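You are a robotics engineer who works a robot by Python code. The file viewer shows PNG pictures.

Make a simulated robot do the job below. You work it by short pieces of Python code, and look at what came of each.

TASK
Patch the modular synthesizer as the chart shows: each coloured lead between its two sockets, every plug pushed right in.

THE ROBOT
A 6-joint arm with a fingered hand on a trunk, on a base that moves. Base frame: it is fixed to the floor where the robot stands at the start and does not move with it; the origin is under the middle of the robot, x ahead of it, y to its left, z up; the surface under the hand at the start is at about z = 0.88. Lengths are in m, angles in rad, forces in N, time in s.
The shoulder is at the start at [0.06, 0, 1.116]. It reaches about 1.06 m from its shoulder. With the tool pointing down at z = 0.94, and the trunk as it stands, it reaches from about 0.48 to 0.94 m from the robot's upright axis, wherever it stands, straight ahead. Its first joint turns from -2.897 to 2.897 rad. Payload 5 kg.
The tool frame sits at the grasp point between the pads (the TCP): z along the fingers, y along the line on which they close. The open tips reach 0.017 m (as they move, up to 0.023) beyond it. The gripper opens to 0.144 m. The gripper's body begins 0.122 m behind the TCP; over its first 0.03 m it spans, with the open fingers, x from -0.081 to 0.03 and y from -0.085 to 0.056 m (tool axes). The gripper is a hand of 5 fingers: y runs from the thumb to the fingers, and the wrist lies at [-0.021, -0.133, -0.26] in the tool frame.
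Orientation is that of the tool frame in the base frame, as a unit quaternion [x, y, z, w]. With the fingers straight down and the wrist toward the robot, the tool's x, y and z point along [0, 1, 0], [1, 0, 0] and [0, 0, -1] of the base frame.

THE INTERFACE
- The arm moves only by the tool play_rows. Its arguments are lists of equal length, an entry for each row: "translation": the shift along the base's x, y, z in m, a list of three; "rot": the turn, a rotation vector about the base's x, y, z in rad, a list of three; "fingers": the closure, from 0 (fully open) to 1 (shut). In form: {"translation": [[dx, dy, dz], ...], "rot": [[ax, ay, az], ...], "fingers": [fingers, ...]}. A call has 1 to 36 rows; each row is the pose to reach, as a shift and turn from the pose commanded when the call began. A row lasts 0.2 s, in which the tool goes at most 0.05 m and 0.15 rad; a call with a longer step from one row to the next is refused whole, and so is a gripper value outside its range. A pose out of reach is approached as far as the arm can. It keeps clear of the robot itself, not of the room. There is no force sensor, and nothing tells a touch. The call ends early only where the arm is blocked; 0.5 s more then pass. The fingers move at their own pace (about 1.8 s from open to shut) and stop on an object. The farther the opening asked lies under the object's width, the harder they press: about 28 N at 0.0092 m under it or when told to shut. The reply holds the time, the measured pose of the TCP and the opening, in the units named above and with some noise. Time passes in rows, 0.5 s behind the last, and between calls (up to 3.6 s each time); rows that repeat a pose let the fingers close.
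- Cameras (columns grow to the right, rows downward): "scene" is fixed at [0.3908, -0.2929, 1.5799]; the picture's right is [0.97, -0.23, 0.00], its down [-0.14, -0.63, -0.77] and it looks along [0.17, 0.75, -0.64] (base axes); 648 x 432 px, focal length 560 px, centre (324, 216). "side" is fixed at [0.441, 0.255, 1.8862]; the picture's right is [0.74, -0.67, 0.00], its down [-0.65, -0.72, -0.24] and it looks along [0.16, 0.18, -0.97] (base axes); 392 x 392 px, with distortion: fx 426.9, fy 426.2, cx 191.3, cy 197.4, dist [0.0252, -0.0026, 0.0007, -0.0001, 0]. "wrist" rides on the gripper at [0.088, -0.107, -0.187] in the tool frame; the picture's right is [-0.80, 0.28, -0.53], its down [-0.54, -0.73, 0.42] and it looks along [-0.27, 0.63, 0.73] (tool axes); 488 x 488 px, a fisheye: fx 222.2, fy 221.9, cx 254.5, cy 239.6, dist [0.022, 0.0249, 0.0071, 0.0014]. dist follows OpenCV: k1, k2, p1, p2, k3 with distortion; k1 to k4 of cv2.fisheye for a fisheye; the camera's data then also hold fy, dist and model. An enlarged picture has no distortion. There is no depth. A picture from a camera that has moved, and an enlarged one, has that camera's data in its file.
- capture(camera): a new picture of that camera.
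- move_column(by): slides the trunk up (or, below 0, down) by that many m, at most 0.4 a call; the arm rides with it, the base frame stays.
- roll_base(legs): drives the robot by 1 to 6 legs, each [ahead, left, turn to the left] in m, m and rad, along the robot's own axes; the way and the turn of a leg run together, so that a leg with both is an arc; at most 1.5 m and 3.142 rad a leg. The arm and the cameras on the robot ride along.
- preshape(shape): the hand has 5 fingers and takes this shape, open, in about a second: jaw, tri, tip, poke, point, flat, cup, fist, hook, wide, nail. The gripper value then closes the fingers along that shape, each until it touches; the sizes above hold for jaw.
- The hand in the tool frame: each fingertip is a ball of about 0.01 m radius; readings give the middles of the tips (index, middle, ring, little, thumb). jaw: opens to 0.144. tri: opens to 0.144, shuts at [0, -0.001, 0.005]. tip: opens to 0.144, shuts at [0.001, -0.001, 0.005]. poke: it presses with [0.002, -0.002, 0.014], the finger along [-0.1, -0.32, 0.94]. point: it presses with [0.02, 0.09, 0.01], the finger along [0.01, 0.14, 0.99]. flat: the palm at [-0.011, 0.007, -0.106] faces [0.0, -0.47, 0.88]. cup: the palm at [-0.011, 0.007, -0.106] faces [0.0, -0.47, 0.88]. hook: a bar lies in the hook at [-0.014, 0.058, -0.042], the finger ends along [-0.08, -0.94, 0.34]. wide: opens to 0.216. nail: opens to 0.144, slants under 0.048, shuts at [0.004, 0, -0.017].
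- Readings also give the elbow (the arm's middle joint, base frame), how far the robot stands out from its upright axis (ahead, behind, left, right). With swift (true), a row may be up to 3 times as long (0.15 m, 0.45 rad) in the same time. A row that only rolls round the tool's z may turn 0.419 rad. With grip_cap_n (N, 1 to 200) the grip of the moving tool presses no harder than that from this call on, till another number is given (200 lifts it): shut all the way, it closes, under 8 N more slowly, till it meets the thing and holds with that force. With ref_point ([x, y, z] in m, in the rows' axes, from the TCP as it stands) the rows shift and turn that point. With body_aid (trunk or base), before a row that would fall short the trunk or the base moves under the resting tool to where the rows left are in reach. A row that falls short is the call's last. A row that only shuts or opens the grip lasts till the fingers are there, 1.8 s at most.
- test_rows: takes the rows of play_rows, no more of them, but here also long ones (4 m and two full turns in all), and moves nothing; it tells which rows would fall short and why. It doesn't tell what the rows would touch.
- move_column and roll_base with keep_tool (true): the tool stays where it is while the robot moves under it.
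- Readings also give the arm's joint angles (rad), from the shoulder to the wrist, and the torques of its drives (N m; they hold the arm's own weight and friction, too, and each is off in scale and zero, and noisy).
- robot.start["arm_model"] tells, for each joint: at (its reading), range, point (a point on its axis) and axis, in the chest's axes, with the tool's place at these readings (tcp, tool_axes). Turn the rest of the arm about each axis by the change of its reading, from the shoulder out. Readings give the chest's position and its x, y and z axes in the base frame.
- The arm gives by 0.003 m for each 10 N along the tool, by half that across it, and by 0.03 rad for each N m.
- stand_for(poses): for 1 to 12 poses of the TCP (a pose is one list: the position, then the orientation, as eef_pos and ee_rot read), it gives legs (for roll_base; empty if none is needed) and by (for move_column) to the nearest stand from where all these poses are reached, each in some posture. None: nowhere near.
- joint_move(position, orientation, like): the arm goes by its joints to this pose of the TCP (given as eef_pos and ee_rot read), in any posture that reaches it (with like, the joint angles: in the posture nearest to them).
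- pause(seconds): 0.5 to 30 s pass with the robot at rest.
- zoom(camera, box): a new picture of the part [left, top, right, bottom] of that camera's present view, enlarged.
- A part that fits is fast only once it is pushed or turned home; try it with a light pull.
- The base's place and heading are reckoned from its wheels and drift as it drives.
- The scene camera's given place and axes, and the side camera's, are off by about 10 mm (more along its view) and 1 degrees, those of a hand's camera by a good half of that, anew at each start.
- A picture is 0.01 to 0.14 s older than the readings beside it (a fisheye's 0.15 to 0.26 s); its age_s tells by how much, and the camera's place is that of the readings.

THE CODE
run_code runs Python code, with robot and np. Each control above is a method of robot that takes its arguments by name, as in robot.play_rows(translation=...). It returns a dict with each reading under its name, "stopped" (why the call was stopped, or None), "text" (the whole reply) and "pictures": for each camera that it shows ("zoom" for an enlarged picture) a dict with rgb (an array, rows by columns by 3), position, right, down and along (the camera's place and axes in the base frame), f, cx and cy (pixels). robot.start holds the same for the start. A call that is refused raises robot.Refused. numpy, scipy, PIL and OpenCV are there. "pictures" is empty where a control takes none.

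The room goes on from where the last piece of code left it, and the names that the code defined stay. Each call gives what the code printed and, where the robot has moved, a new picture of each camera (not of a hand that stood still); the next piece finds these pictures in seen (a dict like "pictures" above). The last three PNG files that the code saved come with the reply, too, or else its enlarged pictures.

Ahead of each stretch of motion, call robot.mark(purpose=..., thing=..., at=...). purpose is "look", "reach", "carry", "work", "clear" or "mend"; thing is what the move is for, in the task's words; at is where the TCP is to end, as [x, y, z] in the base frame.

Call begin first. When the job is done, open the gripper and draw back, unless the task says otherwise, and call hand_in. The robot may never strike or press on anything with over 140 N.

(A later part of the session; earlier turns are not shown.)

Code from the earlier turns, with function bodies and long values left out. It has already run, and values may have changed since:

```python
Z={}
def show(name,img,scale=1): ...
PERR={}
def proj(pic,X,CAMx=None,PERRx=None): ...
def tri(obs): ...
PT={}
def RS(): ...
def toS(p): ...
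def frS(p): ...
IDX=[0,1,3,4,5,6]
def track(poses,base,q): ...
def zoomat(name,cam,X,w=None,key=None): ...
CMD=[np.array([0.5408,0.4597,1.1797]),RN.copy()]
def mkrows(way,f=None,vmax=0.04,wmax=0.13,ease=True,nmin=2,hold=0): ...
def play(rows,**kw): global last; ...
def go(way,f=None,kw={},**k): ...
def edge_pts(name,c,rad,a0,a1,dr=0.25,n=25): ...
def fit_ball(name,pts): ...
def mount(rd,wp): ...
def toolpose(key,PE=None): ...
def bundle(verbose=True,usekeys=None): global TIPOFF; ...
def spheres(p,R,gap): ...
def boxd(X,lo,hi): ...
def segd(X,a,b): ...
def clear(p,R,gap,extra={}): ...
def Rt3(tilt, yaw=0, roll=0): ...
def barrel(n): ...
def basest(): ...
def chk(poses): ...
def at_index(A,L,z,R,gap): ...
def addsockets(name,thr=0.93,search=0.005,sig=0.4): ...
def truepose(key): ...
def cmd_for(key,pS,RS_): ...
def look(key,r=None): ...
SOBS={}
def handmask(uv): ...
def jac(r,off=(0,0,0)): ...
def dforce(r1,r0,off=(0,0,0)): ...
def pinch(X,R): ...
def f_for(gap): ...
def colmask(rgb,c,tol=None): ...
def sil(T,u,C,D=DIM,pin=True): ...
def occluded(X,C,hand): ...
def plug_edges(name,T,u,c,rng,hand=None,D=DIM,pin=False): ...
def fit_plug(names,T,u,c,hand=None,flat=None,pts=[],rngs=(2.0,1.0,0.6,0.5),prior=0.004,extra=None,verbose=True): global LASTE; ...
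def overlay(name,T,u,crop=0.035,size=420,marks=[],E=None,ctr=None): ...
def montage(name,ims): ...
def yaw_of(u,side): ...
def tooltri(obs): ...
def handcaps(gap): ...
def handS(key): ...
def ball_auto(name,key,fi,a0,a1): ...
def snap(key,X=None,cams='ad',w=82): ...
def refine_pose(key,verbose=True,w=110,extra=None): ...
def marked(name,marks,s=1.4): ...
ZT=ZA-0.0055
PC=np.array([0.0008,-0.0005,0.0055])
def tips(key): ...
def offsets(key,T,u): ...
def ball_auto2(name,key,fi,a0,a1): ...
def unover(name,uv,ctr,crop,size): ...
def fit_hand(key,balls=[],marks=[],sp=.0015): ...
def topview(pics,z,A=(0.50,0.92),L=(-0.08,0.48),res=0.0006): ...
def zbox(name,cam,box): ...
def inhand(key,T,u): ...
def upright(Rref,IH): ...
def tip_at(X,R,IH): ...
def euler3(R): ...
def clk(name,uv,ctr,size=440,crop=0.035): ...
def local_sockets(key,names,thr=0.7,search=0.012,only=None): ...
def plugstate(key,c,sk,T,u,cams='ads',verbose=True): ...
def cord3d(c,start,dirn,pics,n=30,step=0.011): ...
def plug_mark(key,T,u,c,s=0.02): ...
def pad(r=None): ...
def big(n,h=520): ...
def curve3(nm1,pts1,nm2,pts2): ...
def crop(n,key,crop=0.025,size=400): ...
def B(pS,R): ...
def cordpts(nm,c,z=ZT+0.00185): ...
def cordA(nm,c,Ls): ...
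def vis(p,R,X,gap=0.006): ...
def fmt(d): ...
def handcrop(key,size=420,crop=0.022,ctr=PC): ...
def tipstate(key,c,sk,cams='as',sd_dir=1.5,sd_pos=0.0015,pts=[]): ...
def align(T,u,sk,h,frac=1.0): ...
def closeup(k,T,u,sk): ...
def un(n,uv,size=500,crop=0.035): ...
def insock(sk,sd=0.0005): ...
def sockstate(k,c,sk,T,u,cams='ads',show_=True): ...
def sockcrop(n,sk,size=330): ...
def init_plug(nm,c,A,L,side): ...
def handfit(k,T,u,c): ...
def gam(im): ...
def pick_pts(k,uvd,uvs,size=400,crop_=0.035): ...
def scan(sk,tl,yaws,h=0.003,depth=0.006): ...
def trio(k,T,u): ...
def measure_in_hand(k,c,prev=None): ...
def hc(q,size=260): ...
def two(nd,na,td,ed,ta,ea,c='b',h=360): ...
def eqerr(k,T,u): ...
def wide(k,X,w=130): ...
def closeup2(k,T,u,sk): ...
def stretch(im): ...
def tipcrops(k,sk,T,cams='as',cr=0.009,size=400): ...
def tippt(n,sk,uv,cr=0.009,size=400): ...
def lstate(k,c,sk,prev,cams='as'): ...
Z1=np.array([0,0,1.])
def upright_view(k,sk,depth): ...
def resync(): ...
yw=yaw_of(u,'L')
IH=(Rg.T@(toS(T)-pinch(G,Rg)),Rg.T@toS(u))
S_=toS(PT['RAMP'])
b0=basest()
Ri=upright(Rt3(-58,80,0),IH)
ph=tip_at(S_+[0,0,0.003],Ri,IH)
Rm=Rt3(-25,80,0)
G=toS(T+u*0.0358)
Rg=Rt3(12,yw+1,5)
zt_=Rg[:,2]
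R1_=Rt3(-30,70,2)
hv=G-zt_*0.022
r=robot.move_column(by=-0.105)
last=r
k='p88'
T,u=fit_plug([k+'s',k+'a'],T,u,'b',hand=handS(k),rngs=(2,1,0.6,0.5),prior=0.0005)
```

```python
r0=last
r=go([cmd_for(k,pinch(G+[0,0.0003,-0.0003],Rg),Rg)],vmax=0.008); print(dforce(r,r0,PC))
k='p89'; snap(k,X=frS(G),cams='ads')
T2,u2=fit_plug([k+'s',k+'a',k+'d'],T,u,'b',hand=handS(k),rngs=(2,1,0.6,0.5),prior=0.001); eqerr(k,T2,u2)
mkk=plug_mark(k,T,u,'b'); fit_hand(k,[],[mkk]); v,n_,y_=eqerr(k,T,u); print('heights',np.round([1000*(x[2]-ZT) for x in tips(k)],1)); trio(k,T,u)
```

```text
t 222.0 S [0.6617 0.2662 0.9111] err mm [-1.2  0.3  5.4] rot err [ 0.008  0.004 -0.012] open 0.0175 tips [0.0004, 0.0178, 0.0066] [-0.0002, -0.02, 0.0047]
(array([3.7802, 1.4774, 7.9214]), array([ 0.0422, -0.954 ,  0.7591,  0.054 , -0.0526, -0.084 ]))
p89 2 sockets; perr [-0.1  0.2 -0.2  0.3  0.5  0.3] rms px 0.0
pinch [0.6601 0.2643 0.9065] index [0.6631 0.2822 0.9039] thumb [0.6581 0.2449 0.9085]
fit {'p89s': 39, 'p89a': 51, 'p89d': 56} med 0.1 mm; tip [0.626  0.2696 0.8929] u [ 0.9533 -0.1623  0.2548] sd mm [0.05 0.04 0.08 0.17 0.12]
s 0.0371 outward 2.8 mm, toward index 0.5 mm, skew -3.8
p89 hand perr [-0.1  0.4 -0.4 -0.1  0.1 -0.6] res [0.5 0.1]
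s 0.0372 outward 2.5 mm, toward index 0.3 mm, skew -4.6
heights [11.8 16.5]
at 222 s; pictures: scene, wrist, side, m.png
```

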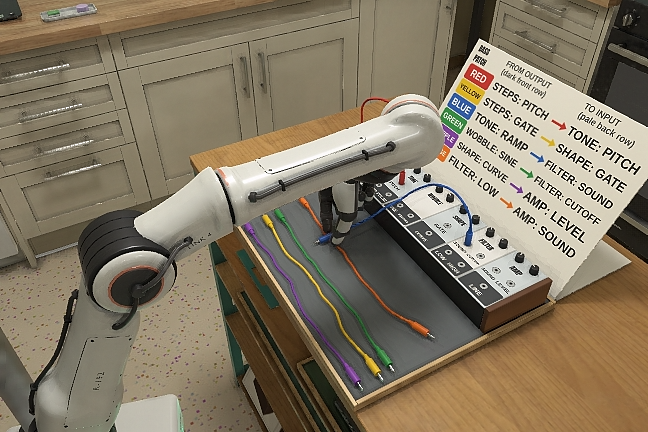

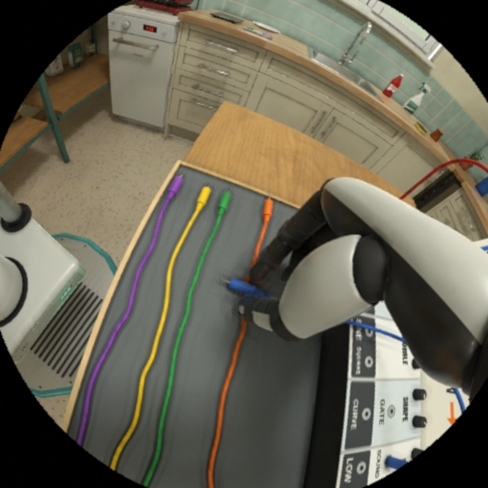

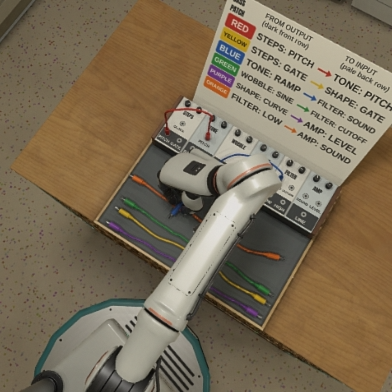

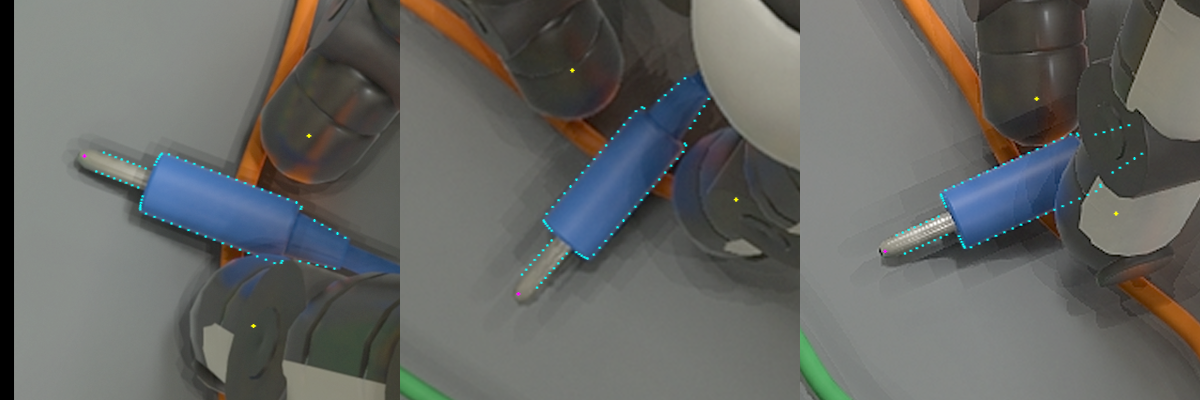

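```python
d_=-u*0.0012; p,R=toolpose(k); IH=(R.T@(T-p-d_),R.T@u); print(IH)
r=go([(CMD[0]+d_+[0,0,0.0028],CMD[1])],f=1.0,nmin=3,kw=dict(grip_cap_n=6)); print('pad',pad())
robot.mark(purpose='carry',thing='blue lead, second plug',at=(PT['RAMP']+[0,0,0.04]).tolist())
S_=toS(PT['RAMP']); Ri=upright(Rt3(-60,80,0),IH); ph=tip_at(S_+[0.001,0.002,0.008],Ri,IH); print(euler3(Ri))
Ra=Rt3(6,81,5); Rb=Rt3(-28,80,3); Rc_=Rt3(-54,80,1)
poses=[(pinch([0.662,0.265,0.935],Ra),Ra),(pinch([0.70,0.28,0.985],Rb),Rb),(pinch([0.77,0.303,0.998],Rc_),Rc_),(ph,Ri)]
r=go([B(*q) for q in poses],vmax=0.035,wmax=0.135); print('pad',pad())
def lhover(k,c,sk,prev=None,sd_dir=4,sd_pos=0.003,cams='as'):
    PERR[k]=PERR[prev].copy() if prev else np.zeros(6); look(k); X=PT[sk]+[0,0,0.016]
    zoomat(k+'a','wrist',X,w=82,key=k); zoomat(k+'d','side',X,w=66); zoomat(k+'s','scene',X)
    local_sockets(k,[k+'a',wide(k,PT[sk]+frS([-0.01,-0.01,0]))])
    T,u=tipstate(k,c,sk,cams=cams,sd_dir=sd_dir,sd_pos=sd_pos); eqerr(k,T,u)
    c_=PT[sk]+[0,0,0.004]
    montage('m',[gam(overlay(k+q,T,u,ctr=PT[sk]+[0,0,0.022],crop=0.032,size=400,marks=[(PT[sk],(0,255,0))])) for q in 'ads'])
    show('m2',np.hstack([stretch(overlay(k+q,None,None,ctr=c_,crop=0.009,size=400,marks=[(PT[sk],(0,255,0)),(T,(255,0,255))])) for q in 'as']))
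    return T,u
T,u=lhover('p90','b','RAMP')
```

```text
(array([0.0308, 0.0007, 0.0254]), array([-0.8879, -0.0428, -0.458 ]))
t 223.9 S [0.6619 0.2661 0.9117] err mm [0.1 0.  3.6] rot err [ 0.005 -0.003 -0.006] open 0.0062 tips [0.0009, 0.0164, 0.0057] [0.0011, -0.0106, 0.0035]
pad 0.027
[-62.7  79.9   2.5]
t 226.7 S [0.7785 0.3093 0.9901] err mm [-2.6 -1.5  1.8] rot err [ 0.002  0.001 -0.007] open 0.0055 tips [0.0013, 0.0149, 0.0058] [0.0003, -0.0114, 0.004]
pad 0.0263
GATEo 0.87; CLOCK 0.83; RAMP 0.86; PULSE 0.85; SINE 0.87; p90 hand perr [-0.6 -1.9  3.5 10.  17.2  5.1] res []
fit {'p90a': 33, 'p90s': 15} med 0.07 mm; tip [0.785  0.3055 0.9496] u [0.0799 0.155  0.9847] sd mm [0.1  0.09 0.07 0.09 0.26]
tip-socket mm [-3.36 -0.9   8.31] predicted [-4.39  1.37 10.87] lean deg [4.6 8.9]
s 0.0382 outward 6.2 mm, toward index 2.4 mm, skew 4.1
at 227 s; pictures: scene, wrist, side, m.png, m2.png
```

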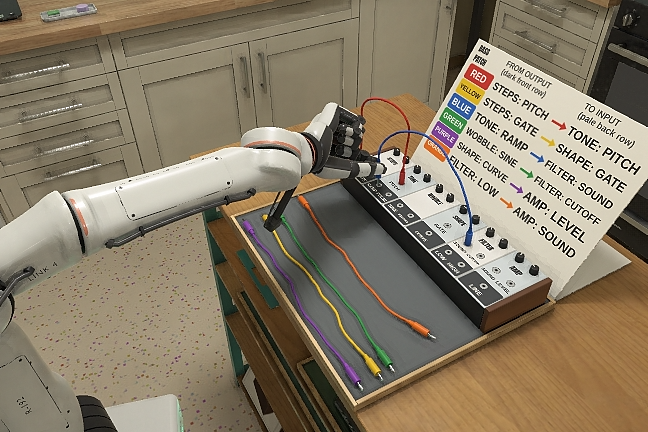

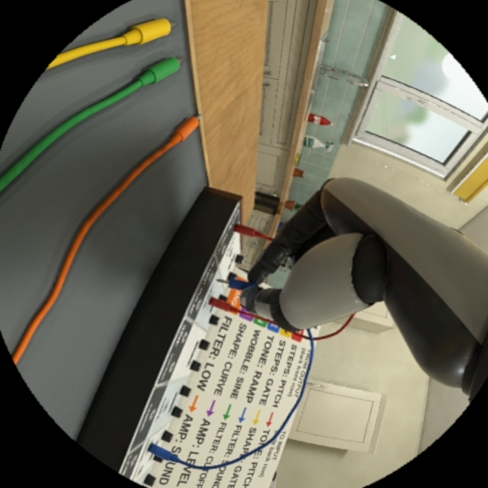

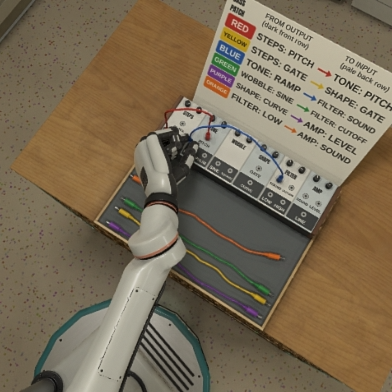

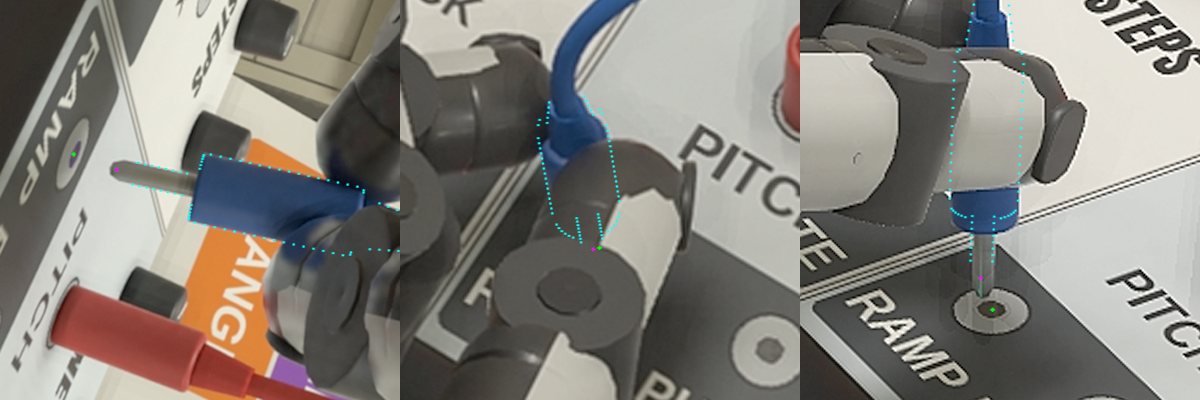

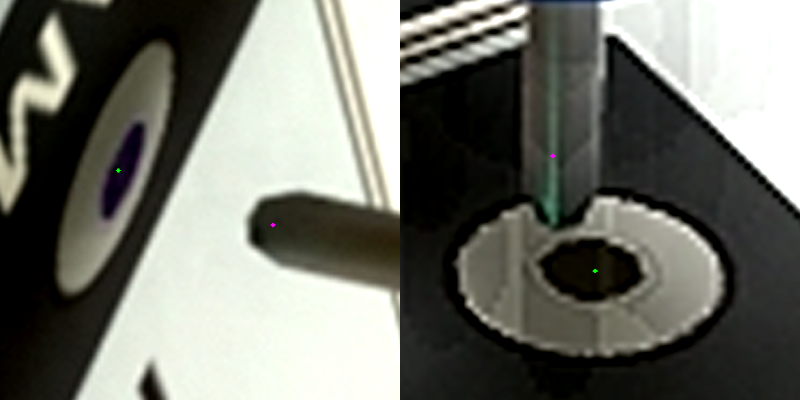

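```python
k='p90'; sk='RAMP'
pa=tippt(k+'a',sk,(290,229)); ps_=tippt(k+'s',sk,(567-400,187))
Xh=tri([(k+'a',pa),(k+'s',ps_)]); print(toS(Xh-PT[sk])*1000,proj(k+'a',Xh)-pa,proj(k+'s',Xh)-ps_)
c2=PT[sk]+[0,0,0.022]
E1=tri([(k+'d',unover(k+'d',np.array([567-400,120.]),c2,0.032,400)),(k+'s',unover(k+'s',np.array([987-800,16.]),c2,0.032,400))]); print('relief end',toS(E1-PT[sk])*1000,np.linalg.norm(E1-Xh))
T,u=fit_plug([k+q for q in 'ads'],Xh,E1-Xh,'b',hand=handS(k),rngs=(1.5,1,0.6,0.5),pts=[(k+'a',pa,0.0008),(k+'s',ps_,0.0008)]*3)
print(np.round(toS(T-PT[sk])*1000,1),np.degrees(toS(u)[:2])); eqerr(k,T,u)
montage('m',[gam(overlay(k+q,T,u,ctr=c2,crop=0.032,size=400,marks=[(PT[sk],(0,255,0))])) for q in 'ads'])
```

```text
[-3.5407 -1.6056  8.3533] [-5.3942  2.203 ] [-1.2428 -3.2085]
relief end [-2.0574  4.5399 55.4943] 0.04756300889580726
fit {'p90a': 33, 'p90d': 17, 'p90s': 17} med 0.1 mm; tip [0.7858 0.3057 0.9496] u [0.0455 0.1449 0.9884] sd mm [0.09 0.09 0.07 0.04 0.16]
[-2.6 -0.7  8.3] [2.6066 8.301 ]
s 0.0384 outward 5.7 mm, toward index 2.1 mm, skew 3.1
at 227 s; pictures: m.png
```

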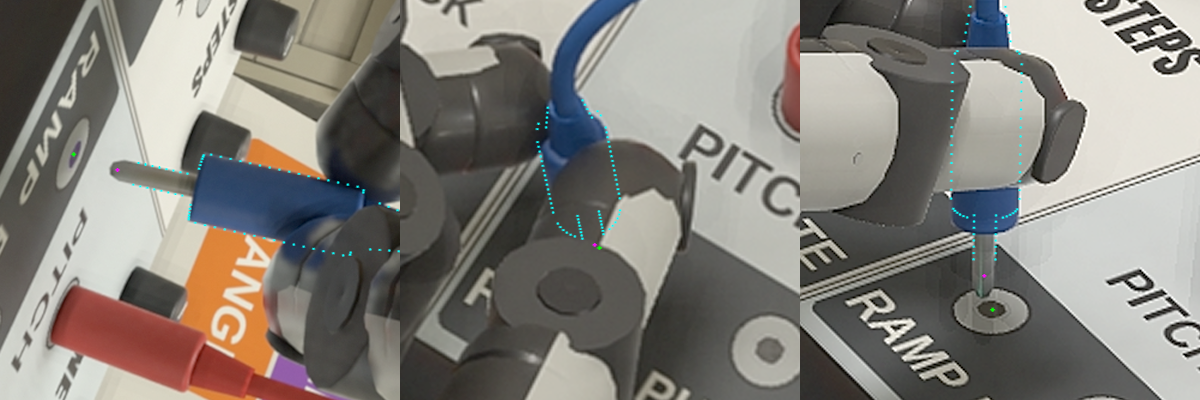

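```python
print('tip-socket',np.round(toS(T-PT[sk])*1000,1),'lean',np.round(np.degrees(toS(u)[:2]),1)); print(PERR['p90'],PERR.get('p89'))
montage('m',[gam(overlay(k+q,T,u,ctr=PT[sk]+[0,0,0.022],crop=0.032,size=440,marks=[(PT[sk],(0,255,0))])) for q in 'ads'])
c_=PT[sk]+[0,0,0.004]
show('m2',np.hstack([stretch(overlay(k+q,None,None,ctr=c_,crop=0.012,size=440,marks=[(PT[sk],(0,255,0)),(T,(255,0,255))])) for q in 'ads']))
```

```text
tip-socket [-2.6 -0.7  8.3] lean [2.6 8.3]
[-0.0006 -0.0019  0.0035  0.01    0.0172  0.0051] [-0.0001  0.0004 -0.0004 -0.0001  0.0001 -0.0006]
at 227 s; pictures: m.png, m2.png
```

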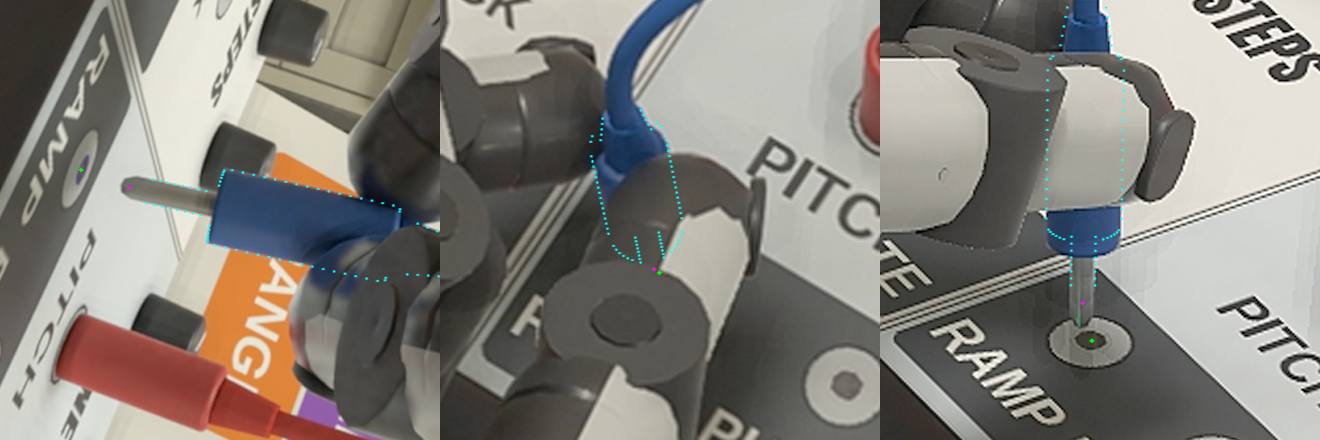

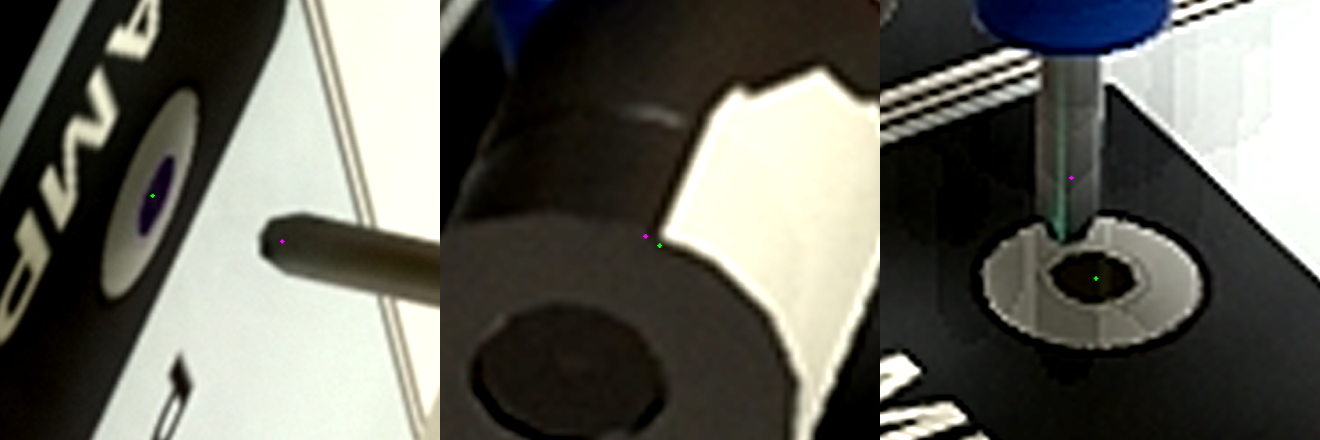

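```python
IH=inhand('p90',T,u); print(IH)
k='p91'; T,u=lhover(k,'b',sk,prev='p89'); print(PERR[k], Z[k+'a'].get('age_s'))
```

```text
(array([ 0.0321, -0.0009,  0.0286]), array([-0.8838,  0.1191, -0.4525]))
GATEo 0.86; CLOCK 0.83; RAMP 0.85; PULSE 0.85; SINE 0.87; p91 hand perr [-0.4 -1.9  3.6 10.7 17.7  5.4] res []
fit {'p91a': 33, 'p91s': 15} med 0.06 mm; tip [0.7852 0.3055 0.9496] u [0.0749 0.1527 0.9854] sd mm [0.09 0.09 0.06 0.1  0.23]
tip-socket mm [-3.21 -0.87  8.3 ] predicted [-2.41 -0.64  8.23] lean deg [4.3 8.7]
s 0.0382 outward 6.0 mm, toward index 2.3 mm, skew 4.0
[-0.0004 -0.0019  0.0036  0.0107  0.0177  0.0054] 0.229
at 227 s; pictures: m.png, m2.png
```

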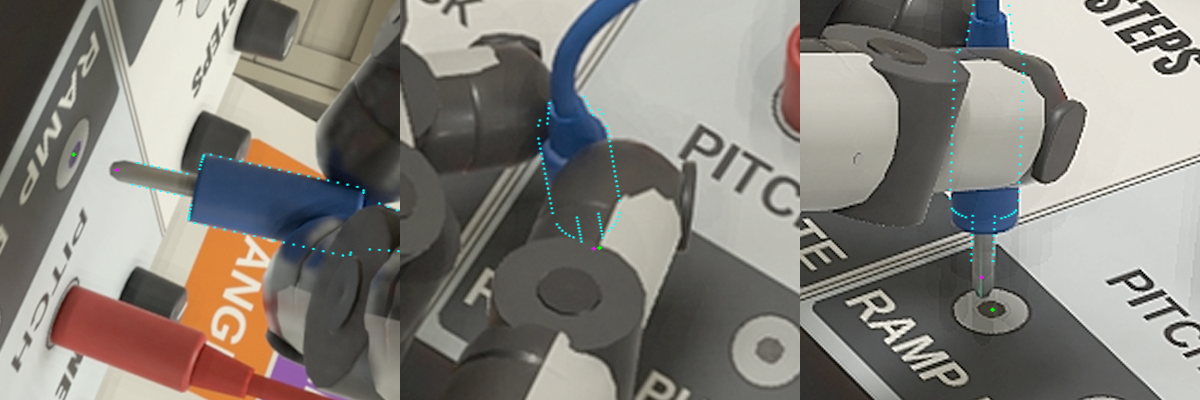

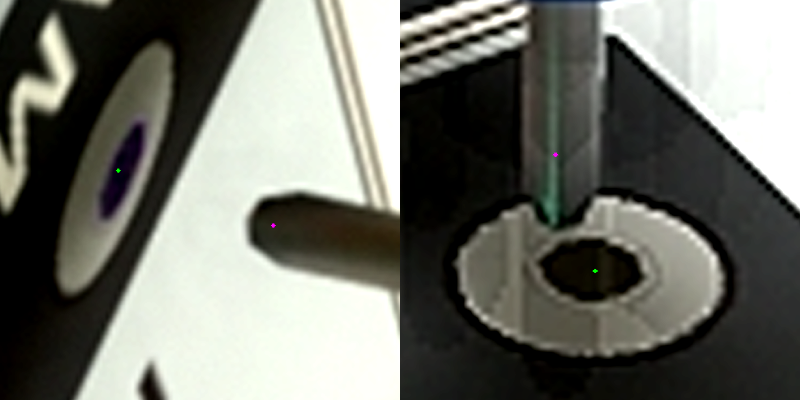

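```python
PE_old=PERR[k].copy(); IHo=inhand(k,T,u); SOBS[k]=[]; PERR[k]=PERR['p89'].copy()
p,R=toolpose(k); T,u=p+R@IHo[0],R@IHo[1]; print(np.round(toS(T-PT[sk])*1000,1))
T,u=fit_plug([k+'a',k+'s',k+'d'],T,u,'b',hand=handS(k),rngs=(3,2,1,0.6,0.5),prior=0.01)
print('tip-socket',np.round(toS(T-PT[sk])*1000,1),'lean',np.round(np.degrees(toS(u)[:2]),1)); eqerr(k,T,u)
montage('m',[gam(overlay(k+q,T,u,ctr=PT[sk]+[0,0,0.022],crop=0.032,size=440,marks=[(PT[sk],(0,255,0))]+[(x,(255,255,0)) for x in tips(k)])) for q in 'ads'])
```

```text
[-1.1 -1.   6.6]
fit {'p91a': 37, 'p91s': 23, 'p91d': 18} med 0.19 mm; tip [0.7851 0.3053 0.948 ] u [0.0603 0.1414 0.9881] sd mm [0.11 0.1  0.08 0.09 0.23]
tip-socket [-3.3 -1.   6.7] lean [3.5 8.1]
s 0.0383 outward 4.0 mm, toward index 0.7 mm, skew 2.5
at 227 s; pictures: m.png
```

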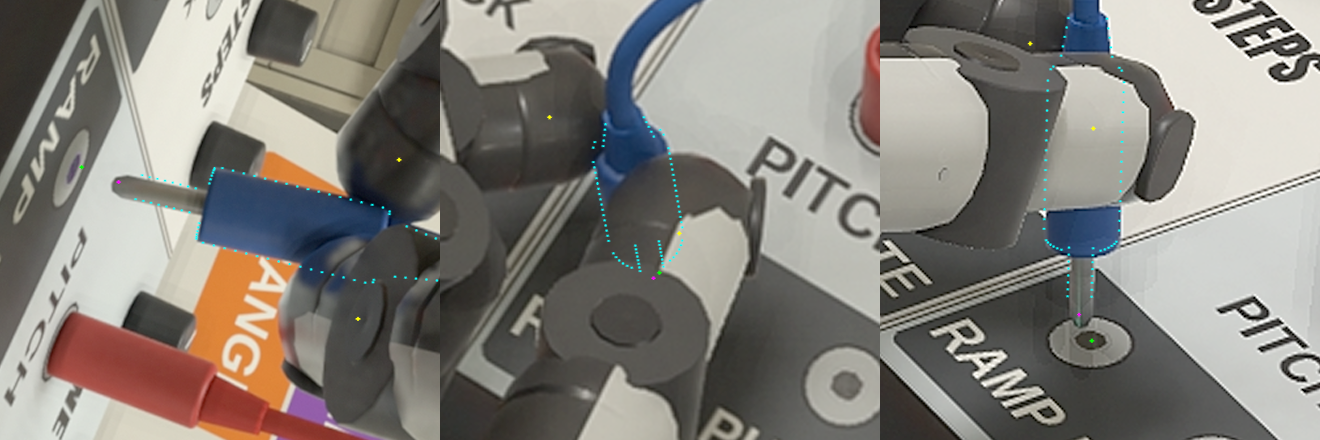

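```python
IH=inhand(k,T,u); w=align(T,u,sk,0.0028); chk([(toS(w[0]),RS().T@w[1])])
robot.mark(purpose='carry',thing='blue lead, second plug to RAMP',at=[float(x) for x in w[0]])
go([w],nmin=3)
k='p92'; T,u=lhover(k,'b',sk,prev='p91',cams='ads')
```

```text
[0.782 0.306 0.984] [-0.39 -0.19  1.96  1.2   0.49 -2.76] err 0.0 sv 0.048
t 227.7 S [0.7794 0.305  0.9854] err mm [-2.6 -1.1  0.9] rot err [ 0.008 -0.001  0.001] open 0.0055 tips [0.0013, 0.0149, 0.0058] [0.0003, -0.0114, 0.004]
GATEo 0.67; CLOCK 0.74; RAMP 0.77; PULSE 0.75; GATEo 0.67; SINE 0.73; p92 hand perr [ 0.1  0.1  1.6 -8.8  4.2  4.2] res []
fit {'p92a': 29, 'p92d': 22, 'p92s': 10} med 0.15 mm; tip [0.7918 0.3088 0.9441] u [-0.0694 -0.0356  0.997 ] sd mm [0.13 0.12 0.07 0.09 0.2 ]
tip-socket mm [3.45 2.48 2.81] predicted [0.56 1.35 2.48] lean deg [-4. -2.]
s 0.0383 outward 4.1 mm, toward index 0.4 mm, skew -0.6
at 228 s; pictures: scene, wrist, side, m.png, m2.png
```

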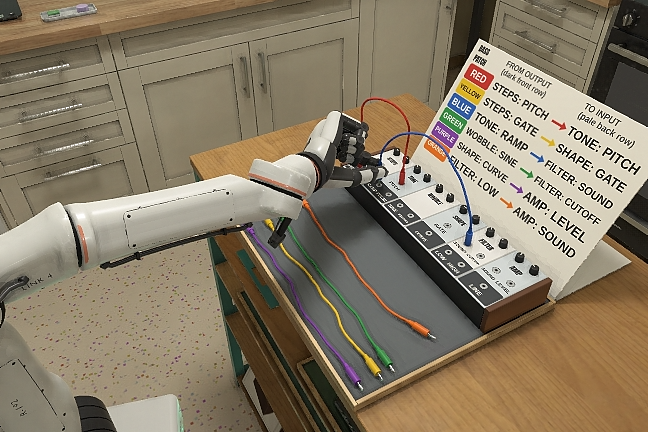

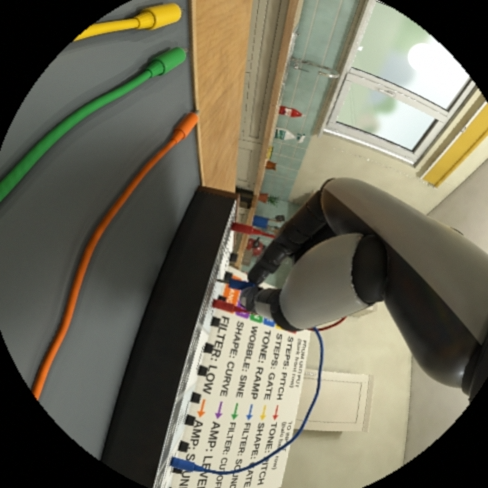

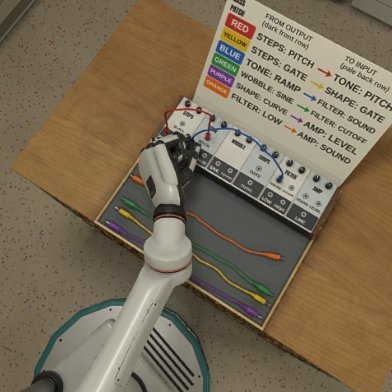

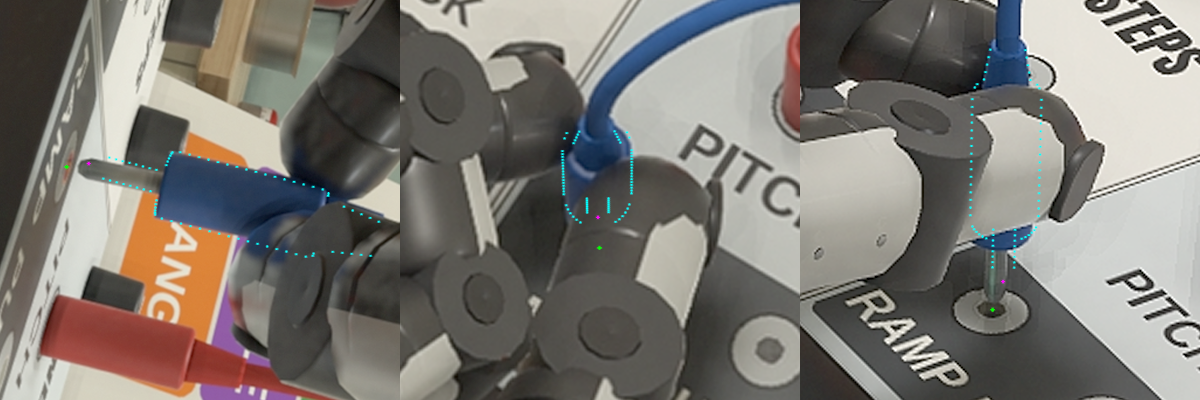

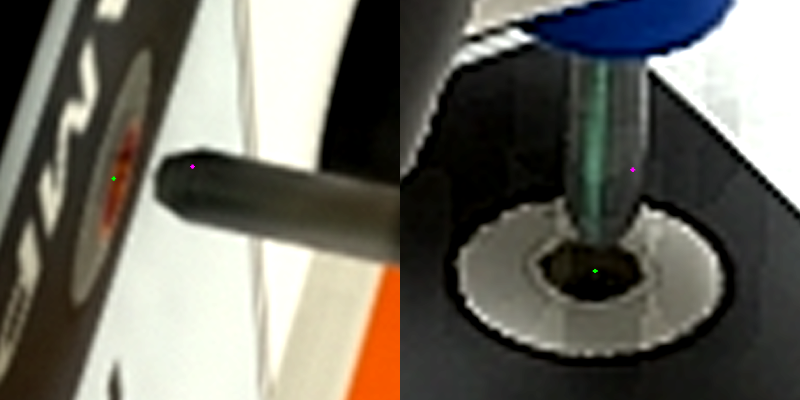

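```python
X=tri([(k+'a',tippt(k+'a',sk,(160,184))),(k+'s',tippt(k+'s',sk,(203,243)))]); print(np.round(toS(X-PT[sk])*1000,2))
X2=tri([(k+'a',tippt(k+'a',sk,(395,229))),(k+'s',tippt(k+'s',sk,(210,55)))]); print(np.round(toS(X2-PT[sk])*1000,2))
T2,u2=fit_plug([k+'a',k+'s'],X+[0,0,0.001],Z1,'b',hand=handS(k),rngs=(1.5,1,0.6,0.5),prior=0.01)
print('tip-socket',np.round(toS(T2-PT[sk])*1000,1),'lean',np.round(np.degrees(toS(u2)[:2]),1)); eqerr(k,T2,u2)
montage('m',[gam(overlay(k+q,T2,u2,ctr=PT[sk]+[0,0,0.022],crop=0.032,size=440,marks=[(PT[sk],(0,255,0))]+[(x,(255,255,0)) for x in tips(k)])) for q in 'ads'])
```

```text
[0.17 0.07 1.83]
[-0.06  0.43 12.45]
fit {'p92a': 34, 'p92s': 16} med 0.17 mm; tip [0.7871 0.3066 0.9437] u [0.0551 0.043  0.9976] sd mm [0.42 0.33 0.   0.27 0.48]
tip-socket [-1.3  0.2  2.4] lean [3.2 2.5]
s 0.0382 outward 4.0 mm, toward index 1.1 mm, skew 5.3
at 228 s; pictures: m.png
```

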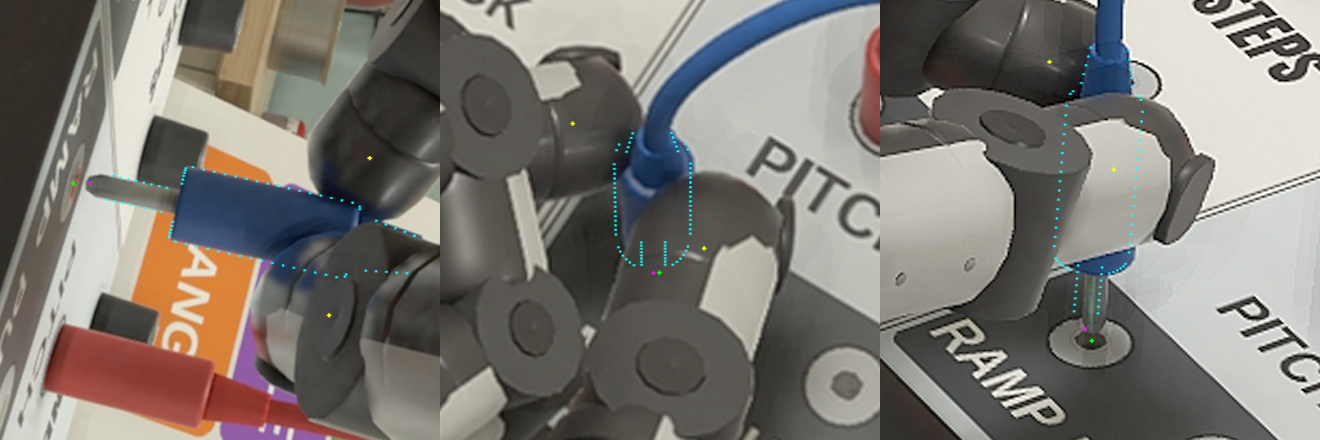

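```python
T,u=X+[0,0,0.001],np.array([0,0,1.]); IH=inhand(k,T,u); r0=last
w=(CMD[0]+frS([-0.0002,0,-0.0105]),CMD[1])
robot.mark(purpose='work',thing='blue lead, second plug into RAMP',at=[float(x) for x in w[0]])
go([w],nmin=4); print(dforce(last,r0,PC))
k='p93'; T,u=lstate(k,'b',sk,'p92',cams='as')
```

```text
t 229.0 S [0.7798 0.3054 0.977 ] err mm [-2.  -0.7  3. ] rot err [ 0.006 -0.003 -0.   ] open 0.0055 tips [0.0013, 0.0149, 0.0058] [-0.0011, -0.0114, 0.0041]
(array([2.4501, 0.0076, 3.0129]), array([ 0.3045,  0.2322, -0.2817, -0.0447,  0.0654,  0.0425]))
PULSE 0.64; PULSE 0.58; p93 hand perr [ 0.  0. -0.  0.  0.  0.] res []
fit {'p93a': 32, 'p93s': 10} med 0.06 mm; tip [0.7887 0.3061 0.9361] u [-0.0013  0.0128  0.9999] sd mm [0.25 0.2  0.06 0.16 0.28]
tip-socket [ 0.3 -0.3 -5.2] lean [-0.1  0.7]
s 0.0371 outward 4.1 mm, toward index 0.9 mm, skew 0.8
at 229 s; pictures: scene, wrist, side, m.png
```

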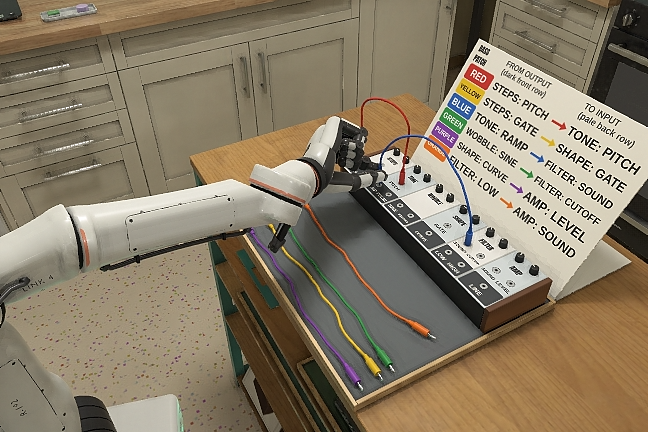

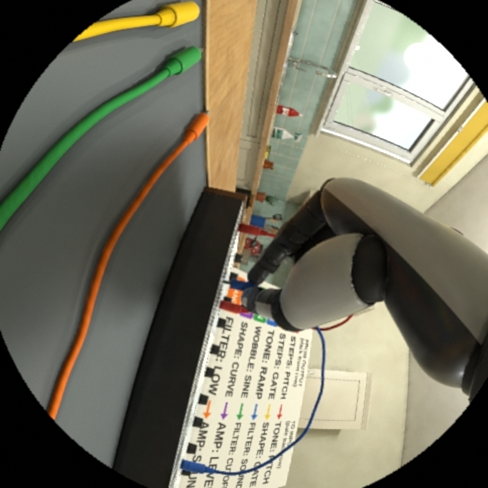

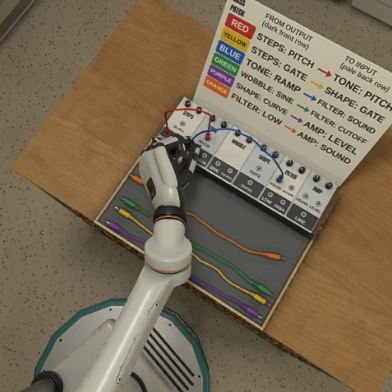

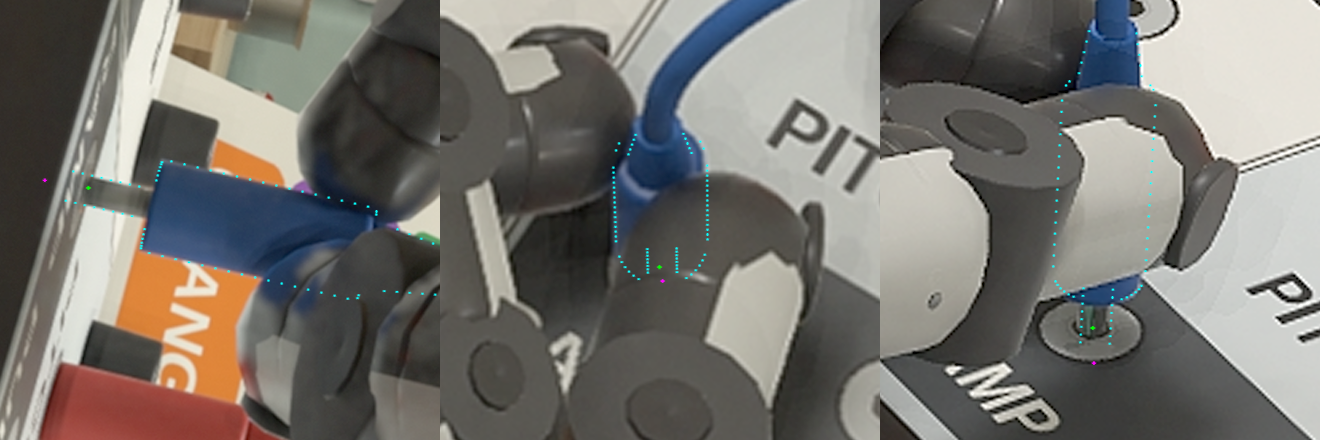

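```python
v,n_,y_=eqerr(k,T,u); print(toS(v))
d=v+[0,0,0.0045]; d[2]=0.0045
w=(CMD[0]+d,CMD[1]); print(fmt(clear(toS(w[0])-[0,0,0.015],RS().T@w[1],0.016)))
robot.mark(purpose='work',thing='blue lead, push second plug home in RAMP',at=[float(x) for x in w[0]-[0,0,0.0145]])
rows=mkrows([w],nmin=3); fo=f_for(0.0135)
rows['translation']=[[0,0,0.001]]+rows['translation']+[rows['translation'][-1]]; rows['rot']=[[0,0,0]]+rows['rot']+[rows['rot'][-1]]
rows['fingers']=[fo]*(len(rows['rot'])-1)+[1.0]
play(rows,grip_cap_n=17); r0=last
k='p94'; T,u=lstate(k,'b',sk,'p93',cams='ads')
```

```text
s 0.0371 outward 4.1 mm, toward index 0.9 mm, skew 0.8
[0.0042 0.0001 0.    ]
synth:5.8(t10) tray:41.3(cam) knob:67.2(i10) PITCHo:19.8(i2) TPITCH:25.3(t10) FSOUND:172.5(t1)
t 231.1 S [0.7835 0.3055 0.982 ] err mm [-2.5 -0.7  3.5] rot err [ 0.006 -0.003 -0.   ] open 0.0025 tips [0.002, 0.0109, 0.0059] [-0.0011, -0.0114, 0.0041]
GATEo 0.61; CLOCK 0.72; PULSE 0.72; GATEo 0.63; p94 hand perr [-0.  0. -0.  0.  0.  0.] res []
fit {'p94a': 25, 'p94d': 1, 'p94s': 11} med 0.13 mm; tip [0.7872 0.3042 0.9375] u [-0.0032 -0.0412  0.9991] sd mm [0.22 0.17 0.12 0.28 0.48]
tip-socket [-1.2 -2.2 -3.8] lean [-0.2 -2.4]
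s 0.0409 outward -0.4 mm, toward index -0.8 mm, skew -5.0
at 231 s; pictures: scene, wrist, side, m.png
```

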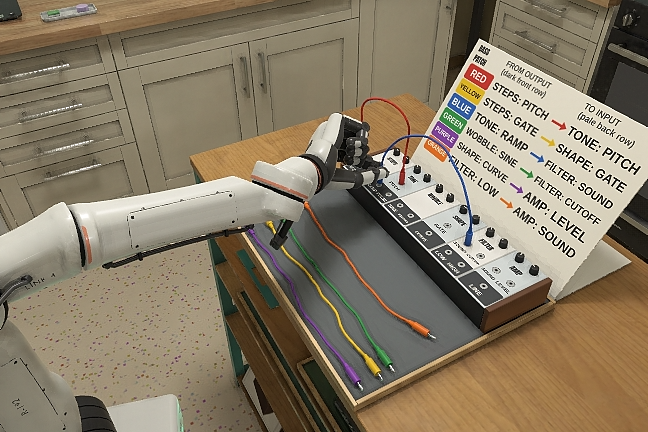

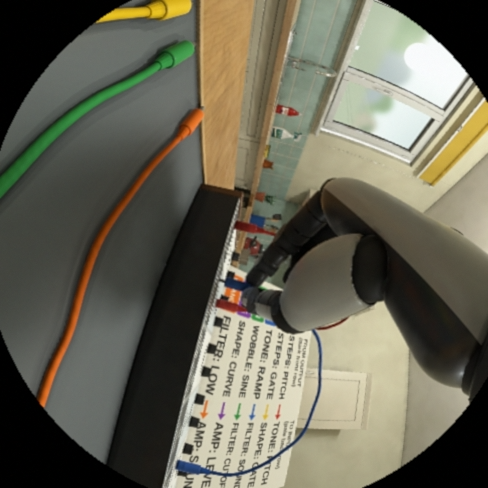

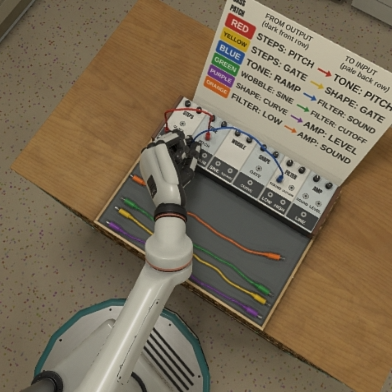

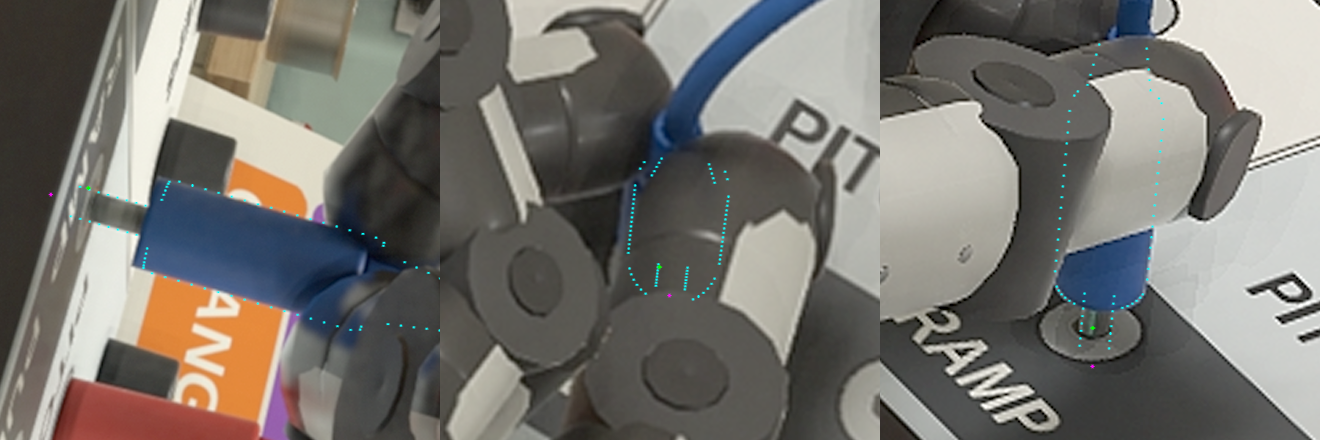

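```python
w0=(CMD[0]+frS([-0.0003,0.0014,-0.002]),CMD[1]); w=(CMD[0]+frS([-0.0005,0.0015,-0.0135]),CMD[1])
go([w0,w],nmin=5); print(dforce(last,r0,PC))
k='p95'; T,u=lstate(k,'b',sk,'p94',cams='as'); show('m2',np.hstack([sockcrop(k+'s',sk),sockcrop(k+'a',sk)]))
```

```text
t 232.6 S [0.7819 0.3082 0.9725] err mm [-3.7  0.4  7.5] rot err [ 0.006 -0.011  0.001] open 0.0 tips [0.002, 0.0109, 0.0059] [-0.0063, -0.0127, 0.0047]
(array([5.3356, 1.5397, 8.8681]), array([-0.474 , -0.1993,  0.0723,  0.0899, -0.1537,  0.1185]))
GATEo 0.54; CLOCK 0.63; PULSE 0.6; GATEo 0.41; CLOCK 0.55; PULSE 0.52; p95 hand perr [-0.  0. -0.  0.  0.  0.] res []
fit {'p95a': 34, 'p95s': 7} med 0.11 mm; tip [0.7883 0.3068 0.9338] u [ 0.0524 -0.0386  0.9979] sd mm [0.21 0.16 0.11 0.15 0.34]
tip-socket [-0.1  0.5 -7.5] lean [ 3.  -2.2]
s 0.0381 outward 2.6 mm, toward index -0.7 mm, skew -14.3
at 233 s; pictures: scene, wrist, side, m.png, m2.png
```

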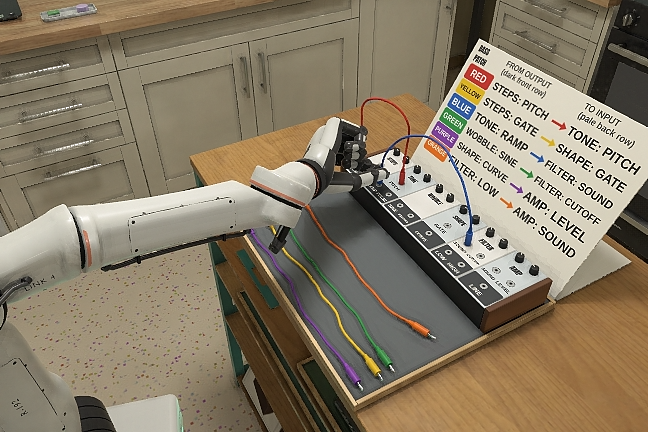

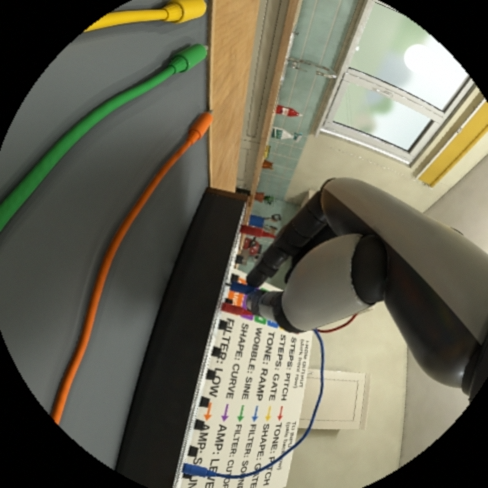

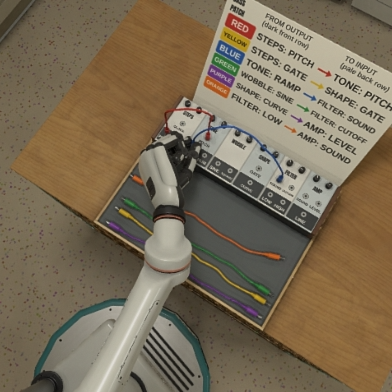

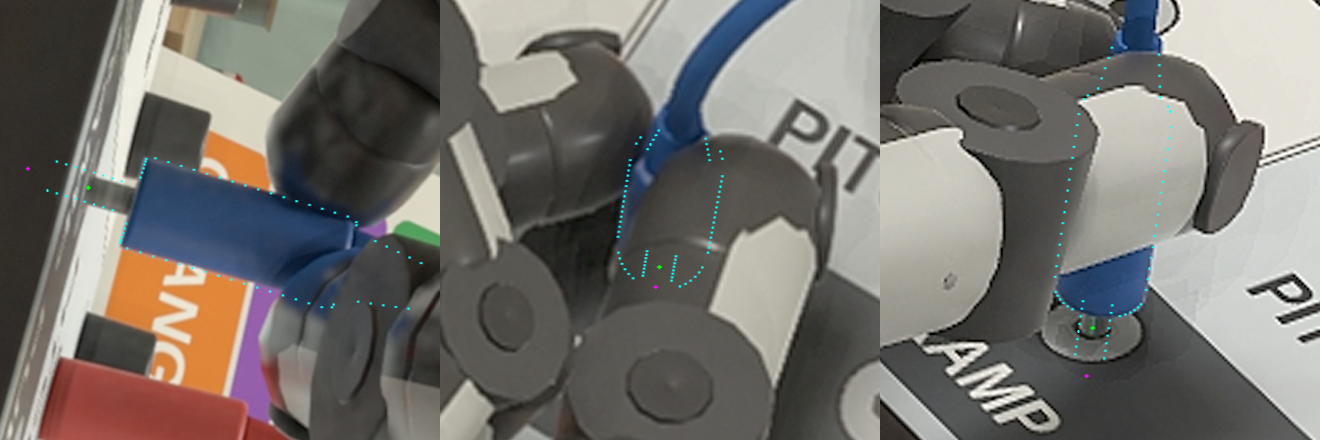

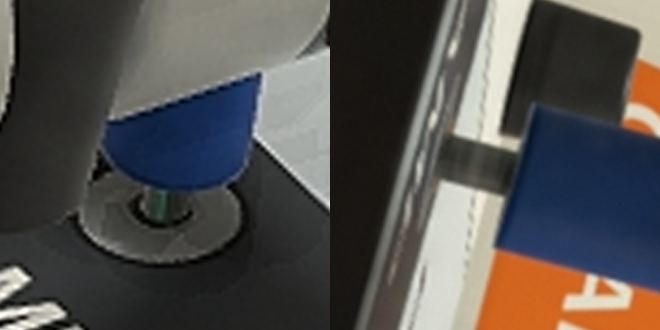

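```python
w0=(CMD[0]+frS([-0.0016,0.0018,0.0]),CMD[1]); w=(CMD[0]+frS([-0.0018,0.002,-0.004]),CMD[1])
go([w0,w],nmin=4); print(dforce(last,r0,PC))
k='p96'; T,u=lstate(k,'b',sk,'p95',cams='as'); show('m2',np.hstack([sockcrop(k+'s',sk),sockcrop(k+'a',sk)]))
```

```text
t 233.8 S [0.7797 0.308  0.9713] err mm [-4.  -1.8 10.3] rot err [ 0.005 -0.015  0.   ] open 0.0 tips [0.002, 0.0109, 0.0059] [-0.0084, -0.0118, 0.0042]
(array([ 7.7756,  1.0121, 10.056 ]), array([-0.033 ,  0.0449, -0.1406,  0.1097, -0.0711,  0.1616]))
PULSE 0.48; GATEo 0.28; CLOCK 0.45; PULSE 0.38; p96 hand perr [-0.  0. -0.  0.  0.  0.] res []
fit {'p96a': 29, 'p96s': 9} med 0.14 mm; tip [0.7874 0.3057 0.9333] u [ 0.0327 -0.0086  0.9994] sd mm [0.38 0.27 0.13 0.22 0.43]
tip-socket [-1.  -0.6 -8. ] lean [ 1.9 -0.5]
s 0.0380 outward 3.4 mm, toward index -0.7 mm, skew -17.9
at 234 s; pictures: scene, wrist, side, m.png, m2.png
```

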